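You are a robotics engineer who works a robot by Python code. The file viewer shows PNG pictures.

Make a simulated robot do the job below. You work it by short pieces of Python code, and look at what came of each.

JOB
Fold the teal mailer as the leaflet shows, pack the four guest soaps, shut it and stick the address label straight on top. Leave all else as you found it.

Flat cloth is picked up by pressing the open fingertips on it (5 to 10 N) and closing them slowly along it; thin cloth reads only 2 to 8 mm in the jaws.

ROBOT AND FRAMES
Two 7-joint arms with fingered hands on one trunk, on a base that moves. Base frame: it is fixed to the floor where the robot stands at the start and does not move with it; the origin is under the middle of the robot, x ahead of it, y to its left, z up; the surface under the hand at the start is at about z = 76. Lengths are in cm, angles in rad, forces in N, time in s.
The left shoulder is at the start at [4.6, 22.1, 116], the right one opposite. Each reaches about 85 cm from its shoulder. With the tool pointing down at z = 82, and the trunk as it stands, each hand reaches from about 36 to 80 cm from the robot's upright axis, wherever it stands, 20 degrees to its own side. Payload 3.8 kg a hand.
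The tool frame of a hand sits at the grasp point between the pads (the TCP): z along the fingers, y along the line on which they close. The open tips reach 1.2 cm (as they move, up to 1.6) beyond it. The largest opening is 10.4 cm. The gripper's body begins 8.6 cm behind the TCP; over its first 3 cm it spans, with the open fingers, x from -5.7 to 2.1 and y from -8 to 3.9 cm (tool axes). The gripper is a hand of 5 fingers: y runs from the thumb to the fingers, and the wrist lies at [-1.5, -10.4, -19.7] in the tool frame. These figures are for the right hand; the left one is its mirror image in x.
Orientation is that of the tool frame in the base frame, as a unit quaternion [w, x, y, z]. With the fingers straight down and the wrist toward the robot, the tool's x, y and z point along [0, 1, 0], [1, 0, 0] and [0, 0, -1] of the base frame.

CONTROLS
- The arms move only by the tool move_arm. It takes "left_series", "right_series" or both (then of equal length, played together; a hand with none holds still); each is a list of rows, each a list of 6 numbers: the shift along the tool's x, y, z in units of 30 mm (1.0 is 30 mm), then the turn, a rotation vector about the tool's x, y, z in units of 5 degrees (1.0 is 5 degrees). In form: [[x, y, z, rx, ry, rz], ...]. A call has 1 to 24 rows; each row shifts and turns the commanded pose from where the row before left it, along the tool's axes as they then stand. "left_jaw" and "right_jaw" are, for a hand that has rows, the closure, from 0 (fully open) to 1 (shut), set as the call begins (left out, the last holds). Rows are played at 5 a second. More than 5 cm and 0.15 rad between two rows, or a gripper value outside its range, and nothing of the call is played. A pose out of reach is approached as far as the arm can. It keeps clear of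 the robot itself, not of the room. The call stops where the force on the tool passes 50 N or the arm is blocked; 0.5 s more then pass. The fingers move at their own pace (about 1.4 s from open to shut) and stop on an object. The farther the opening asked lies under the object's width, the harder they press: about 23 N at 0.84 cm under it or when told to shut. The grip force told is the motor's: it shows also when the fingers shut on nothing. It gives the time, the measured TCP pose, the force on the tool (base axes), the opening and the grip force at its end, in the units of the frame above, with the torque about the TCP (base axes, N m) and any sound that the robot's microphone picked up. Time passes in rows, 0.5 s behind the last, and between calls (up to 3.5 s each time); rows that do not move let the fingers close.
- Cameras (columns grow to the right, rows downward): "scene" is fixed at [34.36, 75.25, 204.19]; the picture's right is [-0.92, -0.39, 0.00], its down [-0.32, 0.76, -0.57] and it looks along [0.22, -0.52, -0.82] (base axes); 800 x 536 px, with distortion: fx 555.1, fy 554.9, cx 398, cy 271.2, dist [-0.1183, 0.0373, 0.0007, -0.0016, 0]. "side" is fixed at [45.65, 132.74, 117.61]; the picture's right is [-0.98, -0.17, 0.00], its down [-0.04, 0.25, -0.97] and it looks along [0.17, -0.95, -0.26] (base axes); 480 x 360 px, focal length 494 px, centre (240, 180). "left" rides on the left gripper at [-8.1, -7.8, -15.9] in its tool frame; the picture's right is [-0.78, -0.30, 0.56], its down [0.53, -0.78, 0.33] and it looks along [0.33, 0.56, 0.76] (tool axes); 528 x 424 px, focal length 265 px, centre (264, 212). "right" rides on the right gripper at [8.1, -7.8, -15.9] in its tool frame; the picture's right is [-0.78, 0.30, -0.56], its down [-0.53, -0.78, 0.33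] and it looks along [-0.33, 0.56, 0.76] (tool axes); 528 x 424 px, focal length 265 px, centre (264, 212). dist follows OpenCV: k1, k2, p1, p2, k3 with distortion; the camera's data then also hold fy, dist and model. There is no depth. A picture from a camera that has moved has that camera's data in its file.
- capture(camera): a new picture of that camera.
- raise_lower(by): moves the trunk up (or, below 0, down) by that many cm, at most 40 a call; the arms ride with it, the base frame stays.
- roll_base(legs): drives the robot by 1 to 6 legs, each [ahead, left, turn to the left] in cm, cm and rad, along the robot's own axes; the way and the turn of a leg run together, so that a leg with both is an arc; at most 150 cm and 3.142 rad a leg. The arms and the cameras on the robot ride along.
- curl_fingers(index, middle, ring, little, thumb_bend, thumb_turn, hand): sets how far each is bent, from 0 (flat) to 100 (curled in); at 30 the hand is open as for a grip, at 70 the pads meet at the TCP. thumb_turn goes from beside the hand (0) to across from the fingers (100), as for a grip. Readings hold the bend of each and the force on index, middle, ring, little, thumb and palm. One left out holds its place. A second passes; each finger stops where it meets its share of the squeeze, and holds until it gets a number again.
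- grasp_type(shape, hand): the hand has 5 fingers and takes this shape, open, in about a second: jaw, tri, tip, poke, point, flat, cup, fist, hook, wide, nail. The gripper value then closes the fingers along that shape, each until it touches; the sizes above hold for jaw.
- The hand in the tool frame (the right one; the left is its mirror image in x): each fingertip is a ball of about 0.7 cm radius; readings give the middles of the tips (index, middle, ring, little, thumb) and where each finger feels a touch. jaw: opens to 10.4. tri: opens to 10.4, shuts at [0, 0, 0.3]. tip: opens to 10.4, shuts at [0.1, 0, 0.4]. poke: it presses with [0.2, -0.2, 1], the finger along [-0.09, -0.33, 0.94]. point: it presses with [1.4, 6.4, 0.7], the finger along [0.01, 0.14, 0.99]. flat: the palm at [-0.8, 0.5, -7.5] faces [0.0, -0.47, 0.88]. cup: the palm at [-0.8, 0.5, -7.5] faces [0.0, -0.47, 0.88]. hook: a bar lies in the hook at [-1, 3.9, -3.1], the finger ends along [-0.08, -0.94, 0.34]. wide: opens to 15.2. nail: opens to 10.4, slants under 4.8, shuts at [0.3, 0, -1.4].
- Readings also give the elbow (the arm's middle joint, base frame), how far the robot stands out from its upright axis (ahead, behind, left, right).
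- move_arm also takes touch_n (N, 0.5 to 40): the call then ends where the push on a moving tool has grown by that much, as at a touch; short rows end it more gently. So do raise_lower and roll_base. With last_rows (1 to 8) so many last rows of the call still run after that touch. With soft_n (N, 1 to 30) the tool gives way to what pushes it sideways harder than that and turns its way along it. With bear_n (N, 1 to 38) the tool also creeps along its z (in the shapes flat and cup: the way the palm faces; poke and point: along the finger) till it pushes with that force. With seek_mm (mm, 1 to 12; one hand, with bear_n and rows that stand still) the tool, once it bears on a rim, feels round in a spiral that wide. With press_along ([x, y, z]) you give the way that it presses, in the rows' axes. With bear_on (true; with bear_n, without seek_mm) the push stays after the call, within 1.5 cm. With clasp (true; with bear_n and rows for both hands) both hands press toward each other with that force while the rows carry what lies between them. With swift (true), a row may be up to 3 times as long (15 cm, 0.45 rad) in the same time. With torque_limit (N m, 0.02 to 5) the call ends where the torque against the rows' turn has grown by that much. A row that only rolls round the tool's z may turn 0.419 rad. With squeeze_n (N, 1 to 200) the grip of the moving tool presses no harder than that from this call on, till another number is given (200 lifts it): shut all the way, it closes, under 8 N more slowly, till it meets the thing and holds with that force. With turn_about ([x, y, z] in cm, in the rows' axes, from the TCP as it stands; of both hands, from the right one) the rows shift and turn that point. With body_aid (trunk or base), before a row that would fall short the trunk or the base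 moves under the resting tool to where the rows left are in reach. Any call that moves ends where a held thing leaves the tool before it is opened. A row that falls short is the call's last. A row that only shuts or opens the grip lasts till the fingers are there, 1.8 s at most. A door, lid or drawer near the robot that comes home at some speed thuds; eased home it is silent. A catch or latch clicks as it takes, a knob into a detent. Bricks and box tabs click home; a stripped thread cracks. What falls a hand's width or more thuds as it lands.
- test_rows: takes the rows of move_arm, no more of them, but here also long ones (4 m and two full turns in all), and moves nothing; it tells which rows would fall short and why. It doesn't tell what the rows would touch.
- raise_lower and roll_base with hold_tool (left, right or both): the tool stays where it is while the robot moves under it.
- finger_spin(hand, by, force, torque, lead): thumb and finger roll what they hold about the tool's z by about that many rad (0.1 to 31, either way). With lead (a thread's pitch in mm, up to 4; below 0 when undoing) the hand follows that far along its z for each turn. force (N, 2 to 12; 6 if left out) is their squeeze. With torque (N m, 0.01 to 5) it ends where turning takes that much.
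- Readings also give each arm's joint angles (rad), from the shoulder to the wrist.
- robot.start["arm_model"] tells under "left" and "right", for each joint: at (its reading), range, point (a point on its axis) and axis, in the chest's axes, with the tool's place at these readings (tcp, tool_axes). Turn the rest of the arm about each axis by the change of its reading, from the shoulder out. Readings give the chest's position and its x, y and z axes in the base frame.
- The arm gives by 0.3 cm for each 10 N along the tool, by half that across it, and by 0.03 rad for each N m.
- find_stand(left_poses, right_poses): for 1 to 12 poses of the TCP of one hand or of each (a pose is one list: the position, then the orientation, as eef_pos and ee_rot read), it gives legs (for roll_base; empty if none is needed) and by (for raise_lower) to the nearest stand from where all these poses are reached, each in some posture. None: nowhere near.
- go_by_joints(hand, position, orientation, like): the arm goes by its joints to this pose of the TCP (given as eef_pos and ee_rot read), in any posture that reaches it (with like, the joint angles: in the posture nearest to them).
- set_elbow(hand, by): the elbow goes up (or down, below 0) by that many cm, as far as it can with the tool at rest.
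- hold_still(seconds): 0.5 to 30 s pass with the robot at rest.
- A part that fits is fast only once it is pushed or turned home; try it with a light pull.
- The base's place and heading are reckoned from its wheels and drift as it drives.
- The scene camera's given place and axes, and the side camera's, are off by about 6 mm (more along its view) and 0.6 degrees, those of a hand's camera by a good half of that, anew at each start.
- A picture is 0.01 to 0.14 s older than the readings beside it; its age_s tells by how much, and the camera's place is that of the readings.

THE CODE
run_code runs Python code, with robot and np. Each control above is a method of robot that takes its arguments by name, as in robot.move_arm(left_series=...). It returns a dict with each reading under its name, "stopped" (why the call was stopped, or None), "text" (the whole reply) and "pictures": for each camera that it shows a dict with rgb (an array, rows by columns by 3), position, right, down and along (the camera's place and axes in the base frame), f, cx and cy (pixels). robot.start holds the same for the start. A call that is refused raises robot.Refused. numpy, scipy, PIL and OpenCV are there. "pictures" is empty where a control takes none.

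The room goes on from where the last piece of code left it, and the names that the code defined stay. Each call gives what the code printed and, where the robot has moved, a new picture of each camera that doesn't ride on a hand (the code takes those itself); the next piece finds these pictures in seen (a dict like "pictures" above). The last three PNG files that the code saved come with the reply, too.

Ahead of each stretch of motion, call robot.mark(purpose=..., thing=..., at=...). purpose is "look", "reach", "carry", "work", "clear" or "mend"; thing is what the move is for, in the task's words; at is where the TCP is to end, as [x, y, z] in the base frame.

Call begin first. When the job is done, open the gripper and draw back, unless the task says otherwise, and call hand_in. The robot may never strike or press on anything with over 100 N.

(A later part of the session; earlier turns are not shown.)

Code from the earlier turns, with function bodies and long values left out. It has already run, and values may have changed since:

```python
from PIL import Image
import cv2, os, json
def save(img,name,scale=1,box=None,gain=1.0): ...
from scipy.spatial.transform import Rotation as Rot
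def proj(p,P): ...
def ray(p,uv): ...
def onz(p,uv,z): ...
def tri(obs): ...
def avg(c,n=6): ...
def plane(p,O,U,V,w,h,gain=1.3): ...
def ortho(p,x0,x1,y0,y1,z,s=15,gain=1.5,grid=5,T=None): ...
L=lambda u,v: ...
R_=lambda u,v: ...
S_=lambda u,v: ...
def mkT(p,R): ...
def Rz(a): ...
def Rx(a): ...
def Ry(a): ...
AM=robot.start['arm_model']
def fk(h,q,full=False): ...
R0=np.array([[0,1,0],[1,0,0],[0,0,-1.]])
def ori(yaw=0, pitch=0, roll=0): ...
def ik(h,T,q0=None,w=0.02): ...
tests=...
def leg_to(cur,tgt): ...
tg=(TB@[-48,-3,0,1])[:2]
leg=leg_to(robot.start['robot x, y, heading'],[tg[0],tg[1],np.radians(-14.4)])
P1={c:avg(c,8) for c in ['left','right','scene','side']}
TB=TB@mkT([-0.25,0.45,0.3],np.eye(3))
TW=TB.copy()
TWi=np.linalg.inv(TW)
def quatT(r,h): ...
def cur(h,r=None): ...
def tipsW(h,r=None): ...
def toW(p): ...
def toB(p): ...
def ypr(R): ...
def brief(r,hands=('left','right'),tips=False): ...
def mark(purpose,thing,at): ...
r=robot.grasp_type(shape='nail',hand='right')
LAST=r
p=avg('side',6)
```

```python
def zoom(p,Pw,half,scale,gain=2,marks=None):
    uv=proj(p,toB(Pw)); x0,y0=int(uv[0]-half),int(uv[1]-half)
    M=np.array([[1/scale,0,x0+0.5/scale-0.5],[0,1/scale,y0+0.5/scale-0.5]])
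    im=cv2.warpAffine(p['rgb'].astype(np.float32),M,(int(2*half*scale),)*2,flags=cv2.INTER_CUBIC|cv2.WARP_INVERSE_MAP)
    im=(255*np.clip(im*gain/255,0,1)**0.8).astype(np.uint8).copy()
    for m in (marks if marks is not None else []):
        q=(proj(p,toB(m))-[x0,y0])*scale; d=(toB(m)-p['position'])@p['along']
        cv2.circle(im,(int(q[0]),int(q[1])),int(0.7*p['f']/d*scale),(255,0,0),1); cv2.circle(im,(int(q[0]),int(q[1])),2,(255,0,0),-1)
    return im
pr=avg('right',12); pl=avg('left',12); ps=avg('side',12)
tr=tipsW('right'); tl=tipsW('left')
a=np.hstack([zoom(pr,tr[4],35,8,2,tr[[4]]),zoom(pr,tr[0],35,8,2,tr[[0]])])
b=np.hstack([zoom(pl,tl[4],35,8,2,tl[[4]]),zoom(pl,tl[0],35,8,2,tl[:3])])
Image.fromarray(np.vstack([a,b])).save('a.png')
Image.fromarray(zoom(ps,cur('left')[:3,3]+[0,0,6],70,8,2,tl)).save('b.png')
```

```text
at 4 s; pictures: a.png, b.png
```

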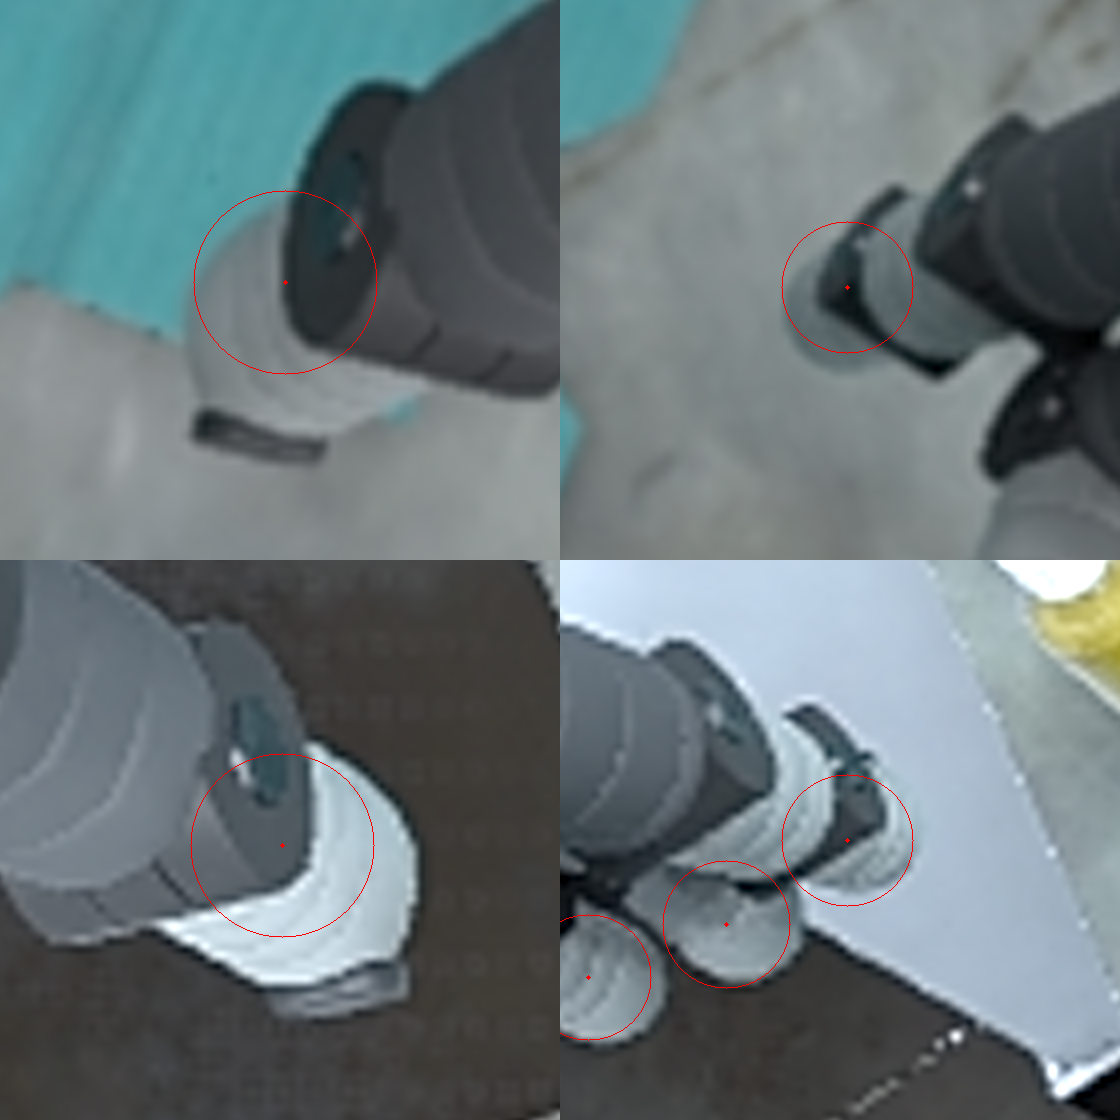

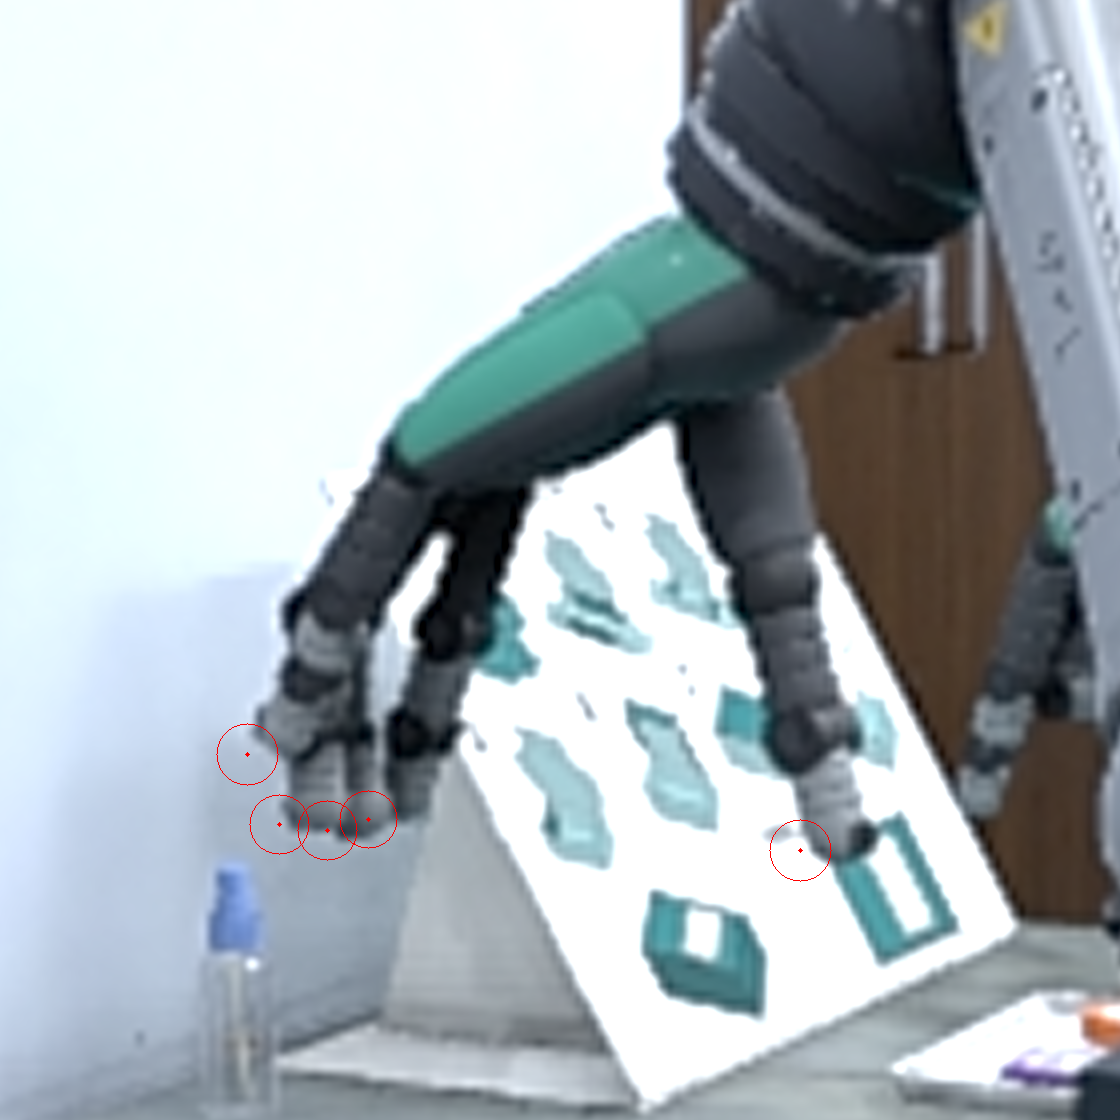

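```python
from scipy.spatial.transform import Slerp
from scipy.interpolate import CubicSpline, PchipInterpolator
CMD={h:cur(h) for h in ['left','right']}
def P(pos,yaw=0,pitch=0,roll=0): return mkT(np.array(pos,float),ori(yaw,pitch,roll))
def rows_of(T0,poses):
    rows=[];T=T0
    for N in poses:
        D=np.linalg.inv(T)@N
        rows.append([float(v) for v in np.r_[D[:3,3]/3,np.degrees(Rot.from_matrix(D[:3,:3]).as_rotvec())/5]]); T=N
    return rows
def dense(T0,wps,m=240):
    Ts=[T0]+list(wps); ps=np.array([T[:3,3] for T in Ts]); Rs=Rot.from_matrix([T[:3,:3] for T in Ts])
    d=np.maximum(np.maximum(np.linalg.norm(np.diff(ps,axis=0),axis=1),30*(Rs[:-1].inv()*Rs[1:]).magnitude()),1e-3)
    s=np.r_[0,np.cumsum(d)]; u=np.linspace(0,s[-1],m)
    pp=PchipInterpolator(s,ps)(u); rr_=Slerp(s,Rs)(np.clip(u,0,s[-1]))
    c=np.r_[0,np.cumsum(np.maximum(np.maximum(np.linalg.norm(np.diff(pp,axis=0),axis=1),30*(rr_[:-1].inv()*rr_[1:]).magnitude()),1e-7))]
    return c,pp,rr_
def nrows(T0,wps,v): return max(1,int(np.ceil(dense(T0,wps)[0][-1]/v*1.2)))
def path(T0,wps,n,ease=True):
    c,pp,rr_=dense(T0,wps)
    w=np.ones(n)
    if ease and n>=4: w[0]=w[-1]=0.45
    if ease and n>=8: w[0]=w[-1]=0.35; w[1]=w[-2]=0.75
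    t=np.clip(np.cumsum(w)/w.sum()*c[-1],0,c[-1])
    R=Slerp(c,rr_)(t).as_matrix()
    return [mkT([np.interp(x,c,pp[:,k]) for k in range(3)],R[i]) for i,x in enumerate(t)]
LOG=[]
def play(left=None,right=None,lj=None,rj=None,show=True,tips=False,**kw):
    global LAST
    ser={h:v for h,v in (('left',left),('right',right)) if v is not None}
    n=len(next(iter(ser.values()))); k=int(np.ceil(n/24)); sz=int(np.ceil(n/k))
    for i in range(0,n,sz):
        a={h+'_series':rows_of(CMD[h],v[i:i+sz]) for h,v in ser.items()}
        if i==0:
            if lj is not None: a['left_jaw']=lj
            if rj is not None: a['right_jaw']=rj
        r=robot.move_arm(**a,**kw); LAST=r; LOG.append(r['text'])
        for h,v in ser.items():
            CMD[h]=v[i:i+sz][-1]
            e=np.linalg.norm(cur(h)[:3,3]-CMD[h][:3,3])
            if r['stopped'] or 'bear_n' in kw or 'soft_n' in kw or e>1.0: CMD[h]=cur(h)
            if e>0.3 and show: print('   (%s off plan by %.2f)'%(h,e))
        if r['stopped']: break
    if show: brief(r,tuple(ser),tips)
    return r
def plan(left=None,right=None,v=3.5,n=None,ease=True):
    w={h:x for h,x in (('left',left),('right',right)) if x is not None}
    n=n or max(nrows(CMD[h],x,v) for h,x in w.items())
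    return {h:path(CMD[h],x,n,ease) for h,x in w.items()}
def go(left=None,right=None,v=3.5,n=None,ease=True,**kw): return play(**plan(left,right,v,n,ease),**kw)
def test(left=None,right=None,v=3.5,n=None):
    pl_=plan(left,right,v,n)
    if len(next(iter(pl_.values())))>24: pl_=plan(left,right,v,24)
    r=robot.test_rows(**{h+'_series':rows_of(CMD[h],x) for h,x in pl_.items()}); print(r['text'] if isinstance(r,dict) else r)
Lw=[P([0,10,9],-60,0),P([0.5,7,2.6],-75,0)]
Rw=[P([-12,-7,8],0,12),P([-13.8,-6,3.2],0,15)]
test(Lw,Rw)
```

```text
every row is in reach
left fingertips at the last pose, as now bent (base frame): [[69.1, 23.8, 78.6], [70.8, 23.7, 78.5], [72.5, 23.7, 78.9], [74.0, 24.0, 80.8], [69.6, 35.5, 78.7]]
right fingertips at the last pose, as now bent (base frame): [[58.1, 19.3, 80.7], [51.0, 20.1, 83.9], [50.0, 18.7, 84.4], [49.5, 17.6, 84.7], [47.1, 22.0, 77.8]]
at 4 s; pictures: scene, side
```

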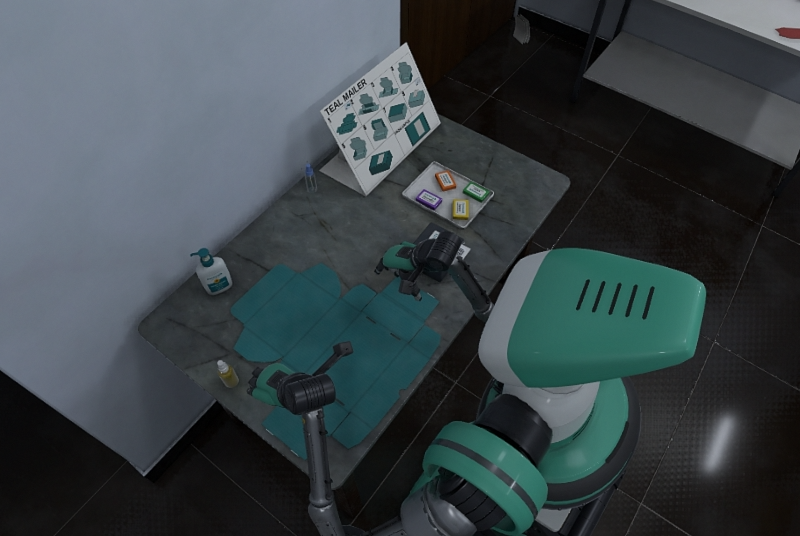

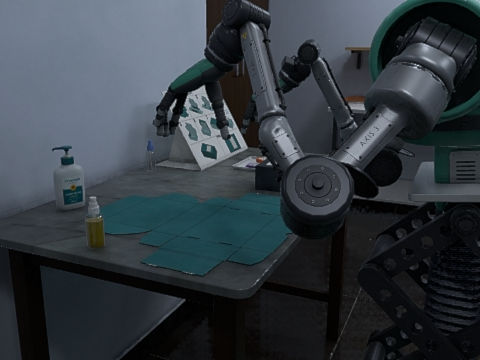

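```python
mark('reach','front wall of the teal mailer',[-13.8,-6,2.5])
Rw=[P([-12,-7,8],0,12),P([-13.8,-6,2.5],0,15)]
r=go(Lw,Rw,lj=0.45,rj=0.66,tips=True)
def shots(hs=('left','right'),n=4): return {h:avg(h,n) for h in hs}
S=shots(('left','right','side'))
save(S['right']['rgb'],'a.png',2,None,1.8); save(S['left']['rgb'],'b.png',2,None,1.5)
tr=tipsW('right')
Image.fromarray(np.hstack([zoom(S['right'],(tr[4]+tr[0])/2,70,5,2,tr[[0,4]]),zoom(S['left'],(tr[4]+tr[0])/2,50,7,1.7,tr[[0,4]])])).save('c.png')
```

```text
(left off plan by 0.30)
t 7.2 stopped: None
  left W [0.55 6.76 2.42] ypr [-75.   -0.1   0.1] F [-0.7  0.2 -0.7] gap 5.73 jaw ff [0.1, 0.0, 0.1, 0.0, 0.0, 0.0] elb [-29.  33.  18.]
    tipsW [[0.87, 3.23, 2.0], [2.54, 3.55, 2.01], [4.07, 3.93, 2.39], [5.57, 4.21, 3.63], [-0.43, 10.3, 2.14]] 
    tool [[-0.6, 3.49, 0.41], [1.09, 3.62, 0.4], [2.67, 3.64, 0.03], [4.2, 3.76, -1.21], [-0.03, -3.67, 0.29]] bend [48.0, 48.0, 48.0, 48.0, 48.0, 100.0] q [0.588, 0.564, -0.592, 1.696, 1.15, -1.286, -0.757]
  right W [-13.75  -6.03   2.46] ypr [-0.2 15.1 -0. ] F [ 0.4  0.1 -0.3] gap 3.59 nail ff [0.0, 0.0, 0.0, 0.0, 0.0, 0.0] elb [-45. -35.  12.]
    tipsW [[-11.65, -5.91, 4.39], [-15.3, -6.96, 6.89], [-15.83, -8.55, 7.62], [-16.11, -9.67, 8.19], [-16.59, -5.89, 3.28]] 
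    tool [[0.12, 2.53, -1.32], [-0.94, -0.34, -4.68], [-2.53, -0.65, -5.52], [-3.65, -0.77, -6.14], [0.13, -2.53, -1.53]] bend [67.0, 93.0, 95.0, 96.0, 47.0, 100.0] q [-0.044, 0.431, -0.951, 2.307, -0.667, -1.363, 1.016]
  | left joints allow a turn about the tool's z of: [2.618, -2.618]
  | right joints allow a turn about the tool's z of: [0.698, -5.585]
at 7 s; pictures: scene, side, a.png, b.png, c.png
```

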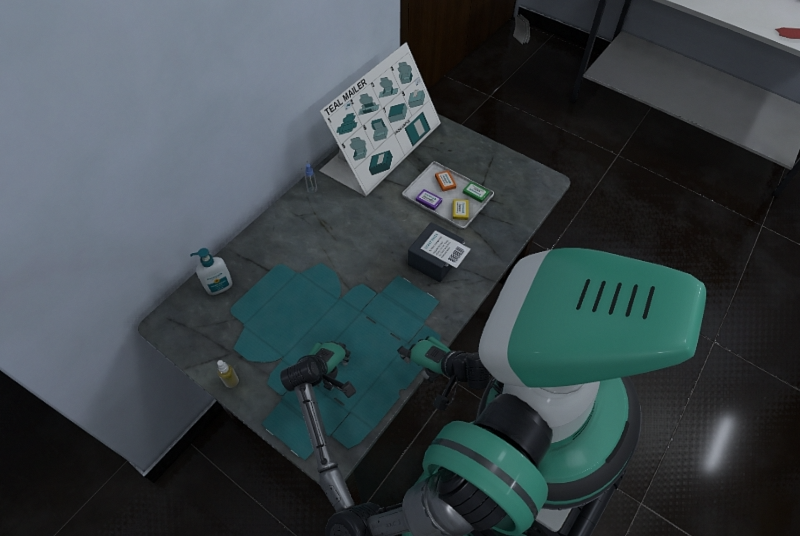

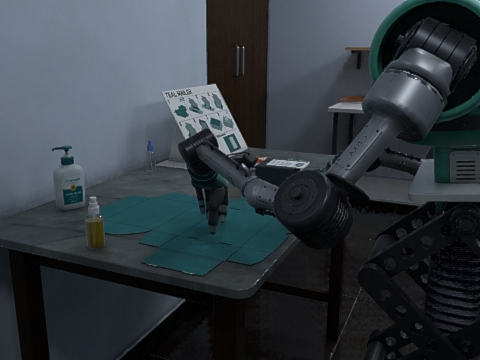

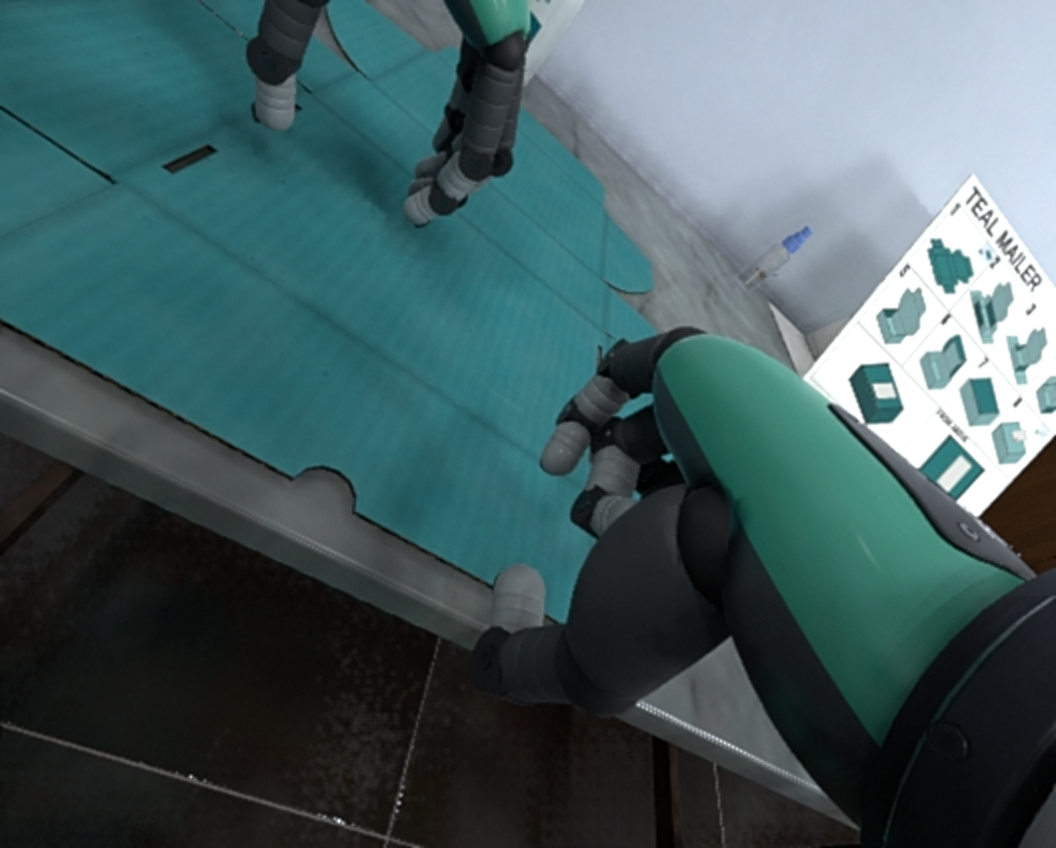

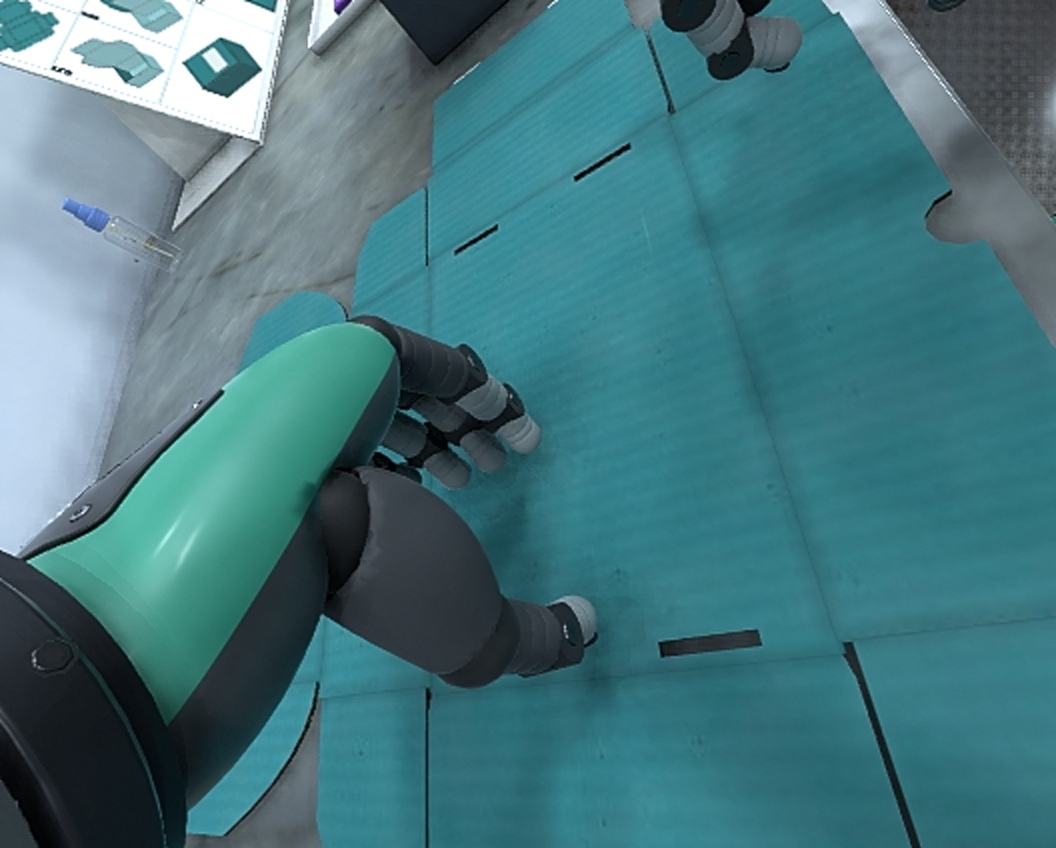

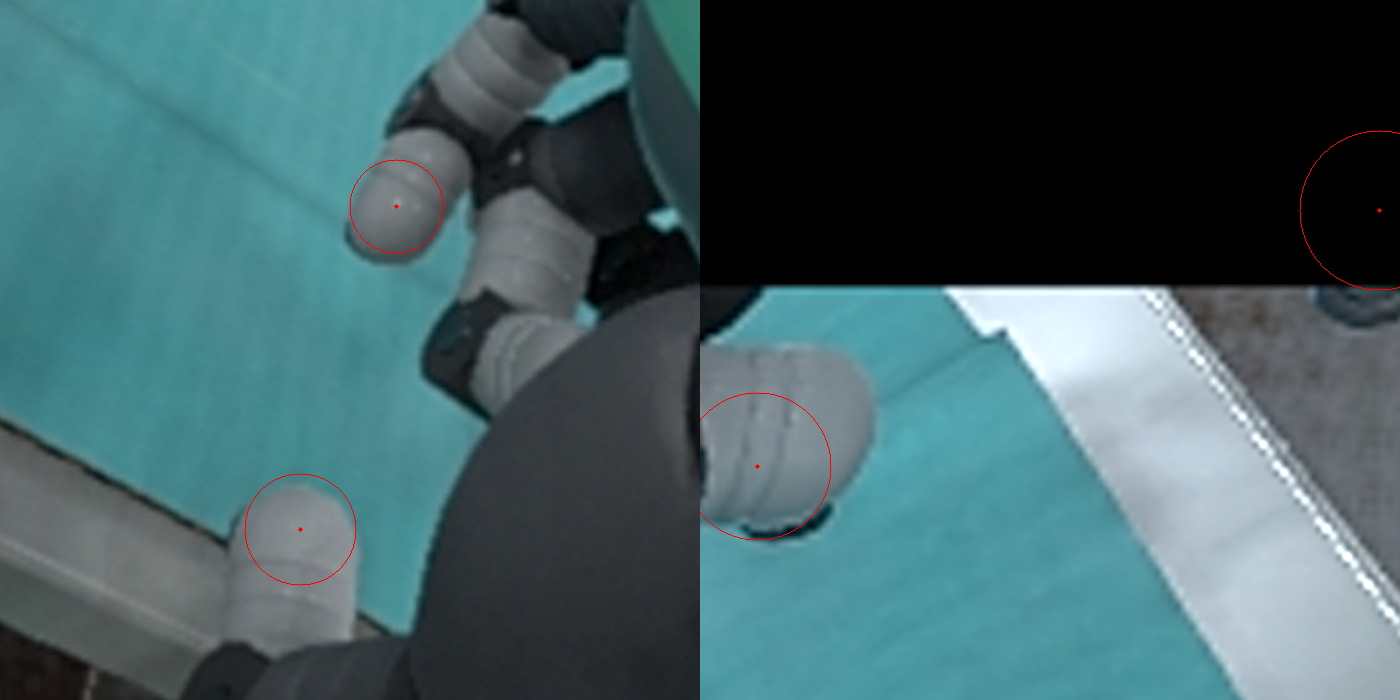

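```python
def shift(h,d,T=None):
    T=(CMD[h] if T is None else T).copy(); T[:3,3]+=d; return T
mark('work','hold the mailer floor down',[0.5,7,1.2])
r=go(left=[shift('left',[0,0,-2.0])],n=8,ease=False,touch_n=4,tips=True)
r=play(left=[CMD['left']]*3,bear_n=8,bear_on=True,tips=True)
p=avg('right',6)
T=TW@cur('right'); Ti=np.linalg.inv(T)
def ontool(p,uv,T,x):
    Ti=np.linalg.inv(T); o=(Ti@np.r_[p['position'],1])[:3]; d=Ti[:3,:3]@ray(p,uv); return o+d*(x-o[0])/d[0]
print('IP',ontool(p,(245,330),T,0.9),'tip',ontool(p,(259,295),T,0.13),'DIP idx',ontool(p,(285,206),T,0.8))
Image.fromarray(ortho(p,-20,4,-14,16,0.2,s=35,T=TW,grid=1,gain=1.8)).save('a.png')
```

```text
(left off plan by 0.67)
t 9.2 stopped: stopped in row 8 (left hand): the force on the tool changed by as much as was asked; the commanded pose now lies on the row's line, as far along as the tool got
  left W [0.51 6.92 1.26] ypr [-74.8   0.    0.2] F [-0.7 -0.2  1.4] gap 5.71 jaw ff [0.7, 0.5, 0.0, 0.0, 0.0, 0.0] elb [-29.  33.  17.]
    tipsW [[0.84, 3.39, 0.85], [2.51, 3.71, 0.86], [4.04, 4.1, 1.24], [5.54, 4.39, 2.49], [-0.48, 10.5, 0.9]] 
    tool [[-0.6, 3.49, 0.41], [1.09, 3.62, 0.4], [2.67, 3.64, 0.03], [4.2, 3.76, -1.21], [-0.01, -3.72, 0.36]] bend [48.0, 48.0, 48.0, 48.0, 48.0, 100.0] q [0.571, 0.56, -0.595, 1.677, 1.145, -1.26, -0.778]
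  | left joints allow a turn about the tool's z of: [2.443, -2.618]
  | stopped in row 8 (left hand): the force on the tool changed by as much as was asked; the commanded pose now lies on the row's line, as far along as the tool got
t 10.2 stopped: None
  left W [0.53 6.87 1.23] ypr [-75.1   0.2   0.3] F [-0.8 -0.4  9.3] gap 5.68 jaw ff [4.0, 1.1, 0.0, 0.1, 3.3, 0.0] elb [-29.  33.  17.]
    tipsW [[0.85, 3.34, 0.83], [2.53, 3.76, 0.86], [4.04, 4.04, 1.23], [5.54, 4.31, 2.48], [-0.43, 10.46, 0.85]] 
    tool [[-0.6, 3.49, 0.41], [1.13, 3.52, 0.39], [2.67, 3.64, 0.03], [4.2, 3.76, -1.21], [-0.01, -3.72, 0.36]] bend [48.0, 48.0, 48.0, 48.0, 48.0, 100.0] q [0.571, 0.56, -0.595, 1.674, 1.147, -1.257, -0.784]
  | left joints allow a turn about the tool's z of: [2.443, -2.618]
IP [ 0.9        -5.12398891 -2.52687033] tip [ 0.13       -2.731404   -1.42845844] DIP idx [ 0.8         3.59690287 -2.26314425]
at 10 s; pictures: scene, side, a.png
```

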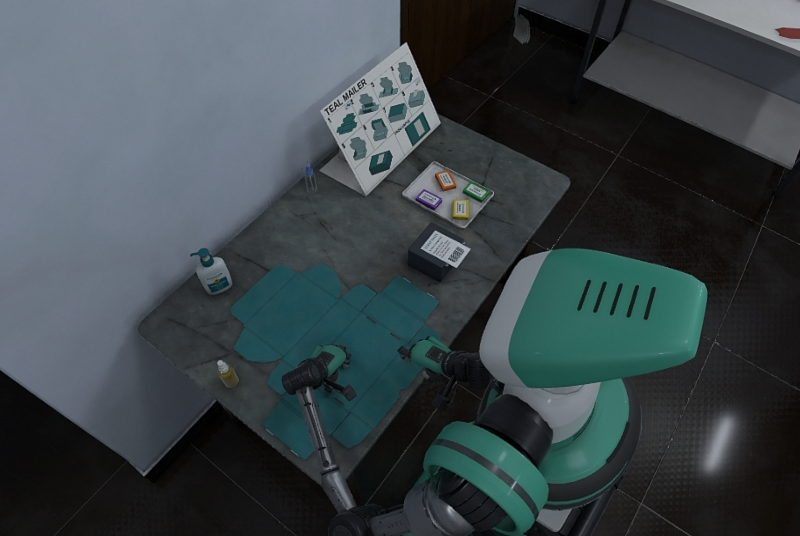

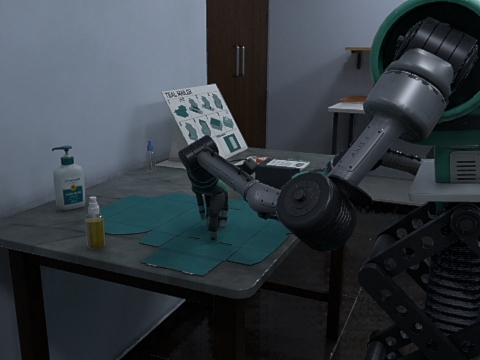

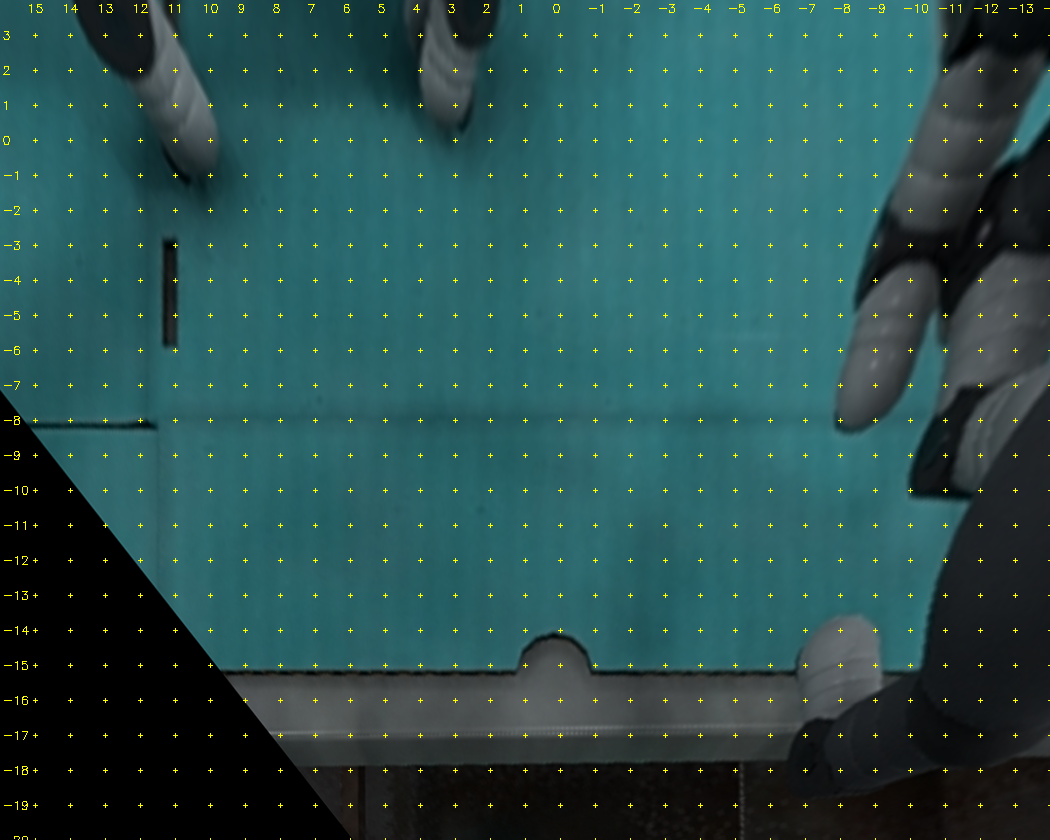

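```python
def tipT(h,i): return np.array(LAST[h+'_fingertips'][i])
def Pt(tool_pt,pos,yaw=0,pitch=0,roll=0):
    R=ori(yaw,pitch,roll); return mkT(np.array(pos,float)-R@np.array(tool_pt),R)
_b=brief
def brief(r,hands=('left','right'),tips=False):
    print('t',r['t'],'stopped:',(r['stopped'] or '')[:110])
    for h in hands:
        T=cur(h,r)
        print(' ',h,'W',T[:3,3].round(2),'ypr',ypr(T[:3,:3]).round(1),'F',(TWi[:3,:3]@r[h+'_ft_force']).round(1),'gap',r[h+'_finger_gap'],r[h+'_shape'],'ff',r[h+'_finger forces'],'elb',toW(r[h+'_elbow']).round(0))
        if tips: print('    tipsW',tipsW(h,r).round(2).tolist(),'\n    tool',r[h+'_fingertips'])
        for k in r:
            if k.startswith(h+'_') and k[len(h)+1:] not in ('eef_pos','ee_rot','ft_force','torque','finger_gap','gripper_force','shape','bend','finger forces','fingertips','joint angles','elbow'): print('    ',k,r[k])
    for l in r['text'].split('\n'):
        if l.strip() and not (l.startswith(('left_','right_','t:','chest','stands','trunk','robot x','stopped in')) or 'joints allow' in l): print('  |',l)
TH=tipT('right',4)
mark('reach','front wall of the teal mailer',[-13.3,-6,-0.2])
r=go(right=[Pt(TH,[-16.05,-6,1.6],0,8)],n=3,ease=False,show=False)
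r=go(right=[Pt(TH,[-16.05,-6,0.4],0,8)],n=8,ease=False,touch_n=2,tips=True)
print(robot.hold_still(seconds=0.5)['right_ft_force'])
p=avg('right',6); tr=tipsW('right')
Image.fromarray(zoom(p,tr[4],50,9,2,tr[[4]])).save('a.png')
```

```text
t 13.2 stopped: 
  right W [-13.28  -6.08  -0.64] ypr [-0.1  8.   0.2] F [-0.2  1.1  2.3] gap 3.59 nail ff [0.1, 0.0, 0.1, 0.0, 1.9, 0.0] elb [-45. -34.  12.]
    tipsW [[-10.96, -5.97, 1.02], [-14.27, -7.04, 3.94], [-14.7, -8.63, 4.73], [-14.9, -9.75, 5.32], [-15.98, -5.88, 0.43]] 
    tool [[0.12, 2.53, -1.32], [-0.94, -0.34, -4.68], [-2.53, -0.65, -5.52], [-3.65, -0.77, -6.14], [0.2, -2.52, -1.43]]
     right_touch [None, None, None, None, [-0.26, -2.81, -0.81]]
[-0.1, 0.3, 3.9]
at 14 s; pictures: scene, side, a.png
```

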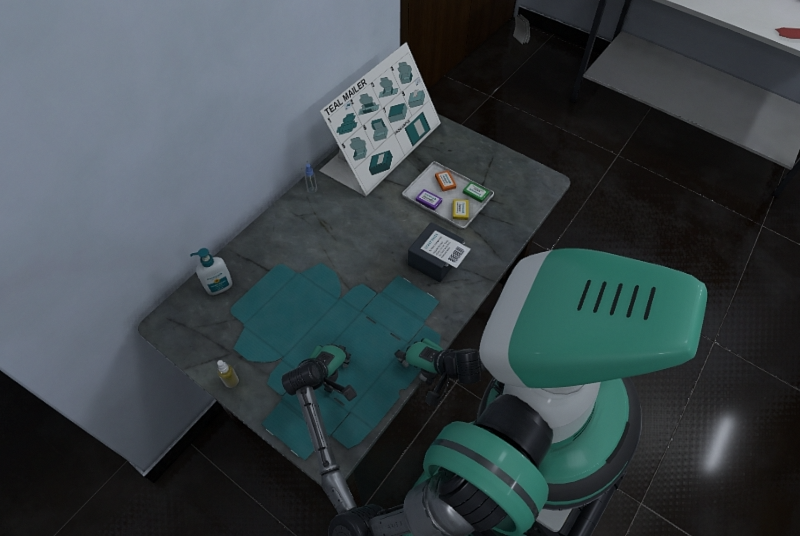

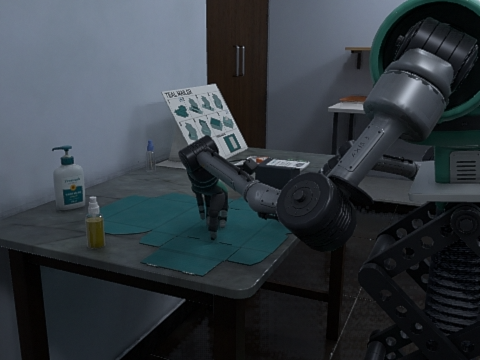

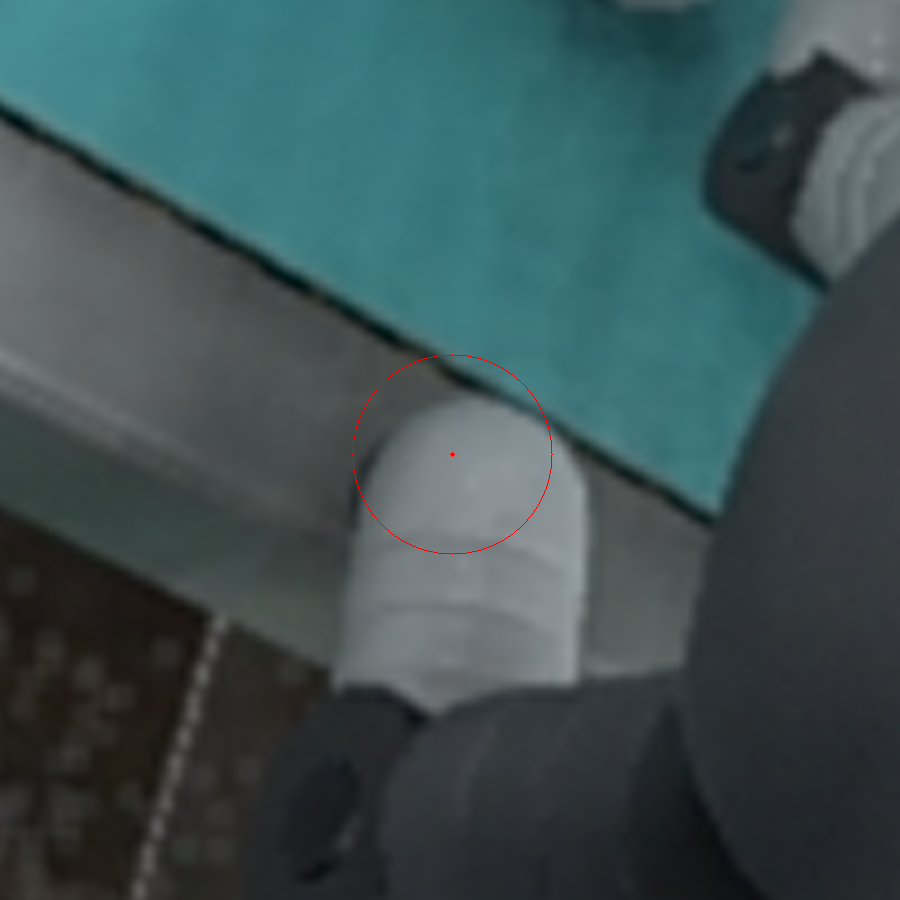

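```python
def touches(h):
    T=cur(h); t=LAST.get(h+'_touch')
    if t: print('    touchW',[None if x is None else (T[:3,:3]@np.array(x)+T[:3,3]).round(2).tolist() for x in t])
mark('work','front wall of the teal mailer',[-12,-6,-0.6])
r=go(right=[shift('right',[1.4,0,0.02])],n=7,ease=False,touch_n=4,tips=True); touches('right')
p=avg('right',6); tr=tipsW('right')
Image.fromarray(zoom(p,tr[4],50,9,2,tr[[4]])).save('a.png')
save(p['rgb'],'b.png',2,None,1.8)
```

```text
(right off plan by 0.98)
t 15.1 stopped: stopped in row 4 (right hand): the force on the tool changed by as much as was asked; the commanded pose now l
  right W [-12.9   -6.05  -0.62] ypr [-0.1  7.9  0.3] F [-0.7 -0.3  3.8] gap 3.59 nail ff [0.1, 0.0, 0.0, 0.1, 3.3, 0.0] elb [-44. -34.  12.]
    tipsW [[-10.58, -5.94, 1.04], [-13.88, -7.01, 3.96], [-14.31, -8.6, 4.75], [-14.51, -9.72, 5.34], [-15.73, -5.93, 0.53]] 
    tool [[0.12, 2.53, -1.32], [-0.94, -0.34, -4.68], [-2.53, -0.65, -5.52], [-3.65, -0.77, -6.14], [0.12, -2.64, -1.53]]
     right_touch [None, None, None, None, [-0.23, -2.75, -0.71]]
    touchW [None, None, None, None, [-15.72, -6.27, -0.3]]
at 15 s; pictures: scene, side, a.png, b.png
```

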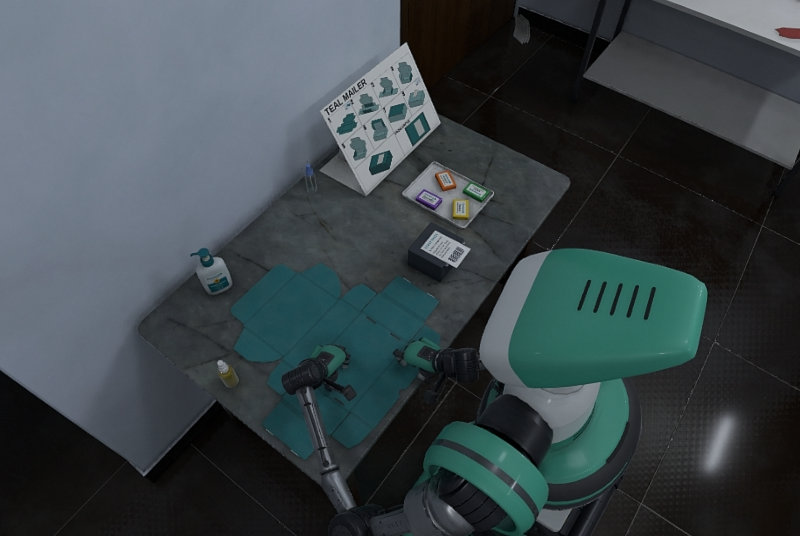

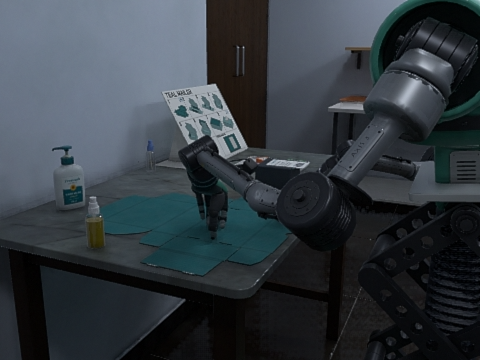

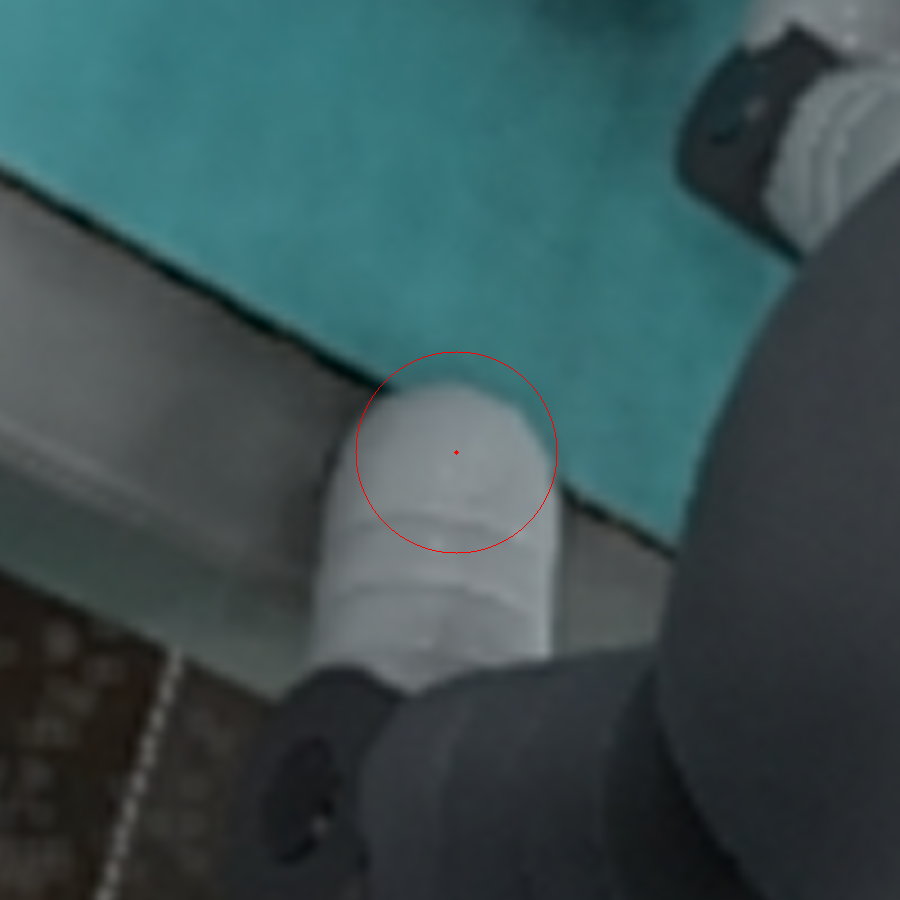

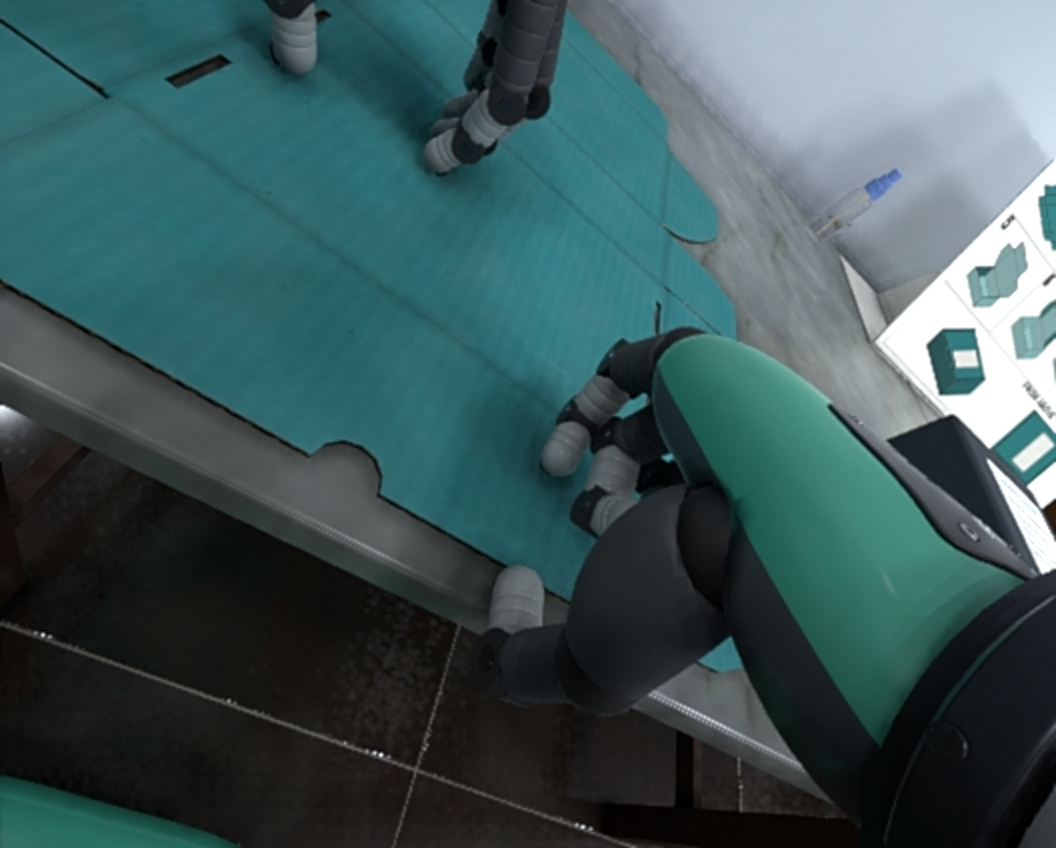

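```python
r=go(right=[shift('right',[1.1,0,0.0])],n=5,ease=False,touch_n=7,tips=True); touches('right'); brief(r,('left',))
p=avg('right',6); tr=tipsW('right')
Image.fromarray(zoom(p,tr[4],50,9,2,tr[[4]])).save('a.png')
save(p['rgb'],'b.png',2,None,1.8)
```

```text
(right off plan by 0.79)
t 16.5 stopped: stopped in row 4 (right hand): the force on the tool changed by as much as was asked; the commanded pose now l
  right W [-12.59  -5.99  -0.66] ypr [0.1 7.7 0.1] F [-1.4 -1.   1.8] gap 3.59 nail ff [0.0, 0.0, 0.1, 0.0, 4.0, 0.0] elb [-44. -34.  12.]
    tipsW [[-10.26, -5.87, 0.99], [-13.55, -6.94, 3.93], [-13.96, -8.53, 4.72], [-14.16, -9.65, 5.31], [-15.26, -5.78, 0.53]] 
    tool [[0.12, 2.53, -1.32], [-0.94, -0.34, -4.68], [-2.53, -0.65, -5.52], [-3.65, -0.77, -6.14], [0.21, -2.49, -1.54]]
     right_touch [None, None, None, None, [-0.19, -2.58, -0.66]]
    touchW [None, None, None, None, [-15.23, -6.18, -0.35]]
t 16.5 stopped: stopped in row 4 (right hand): the force on the tool changed by as much as was asked; the commanded pose now l
  left W [0.55 6.94 1.22] ypr [-74.9   0.3   0.3] F [ 0.5 -1.3  8. ] gap 5.28 jaw ff [1.5, 0.2, 0.0, 0.0, 6.7, 0.1] elb [-30.  33.  18.]
     left_still pressing with 8
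     left_touch [[-0.87, 3.49, 1.27], None, None, None, [-0.38, -3.62, 1.07]]
at 16 s; pictures: scene, side, a.png, b.png
```

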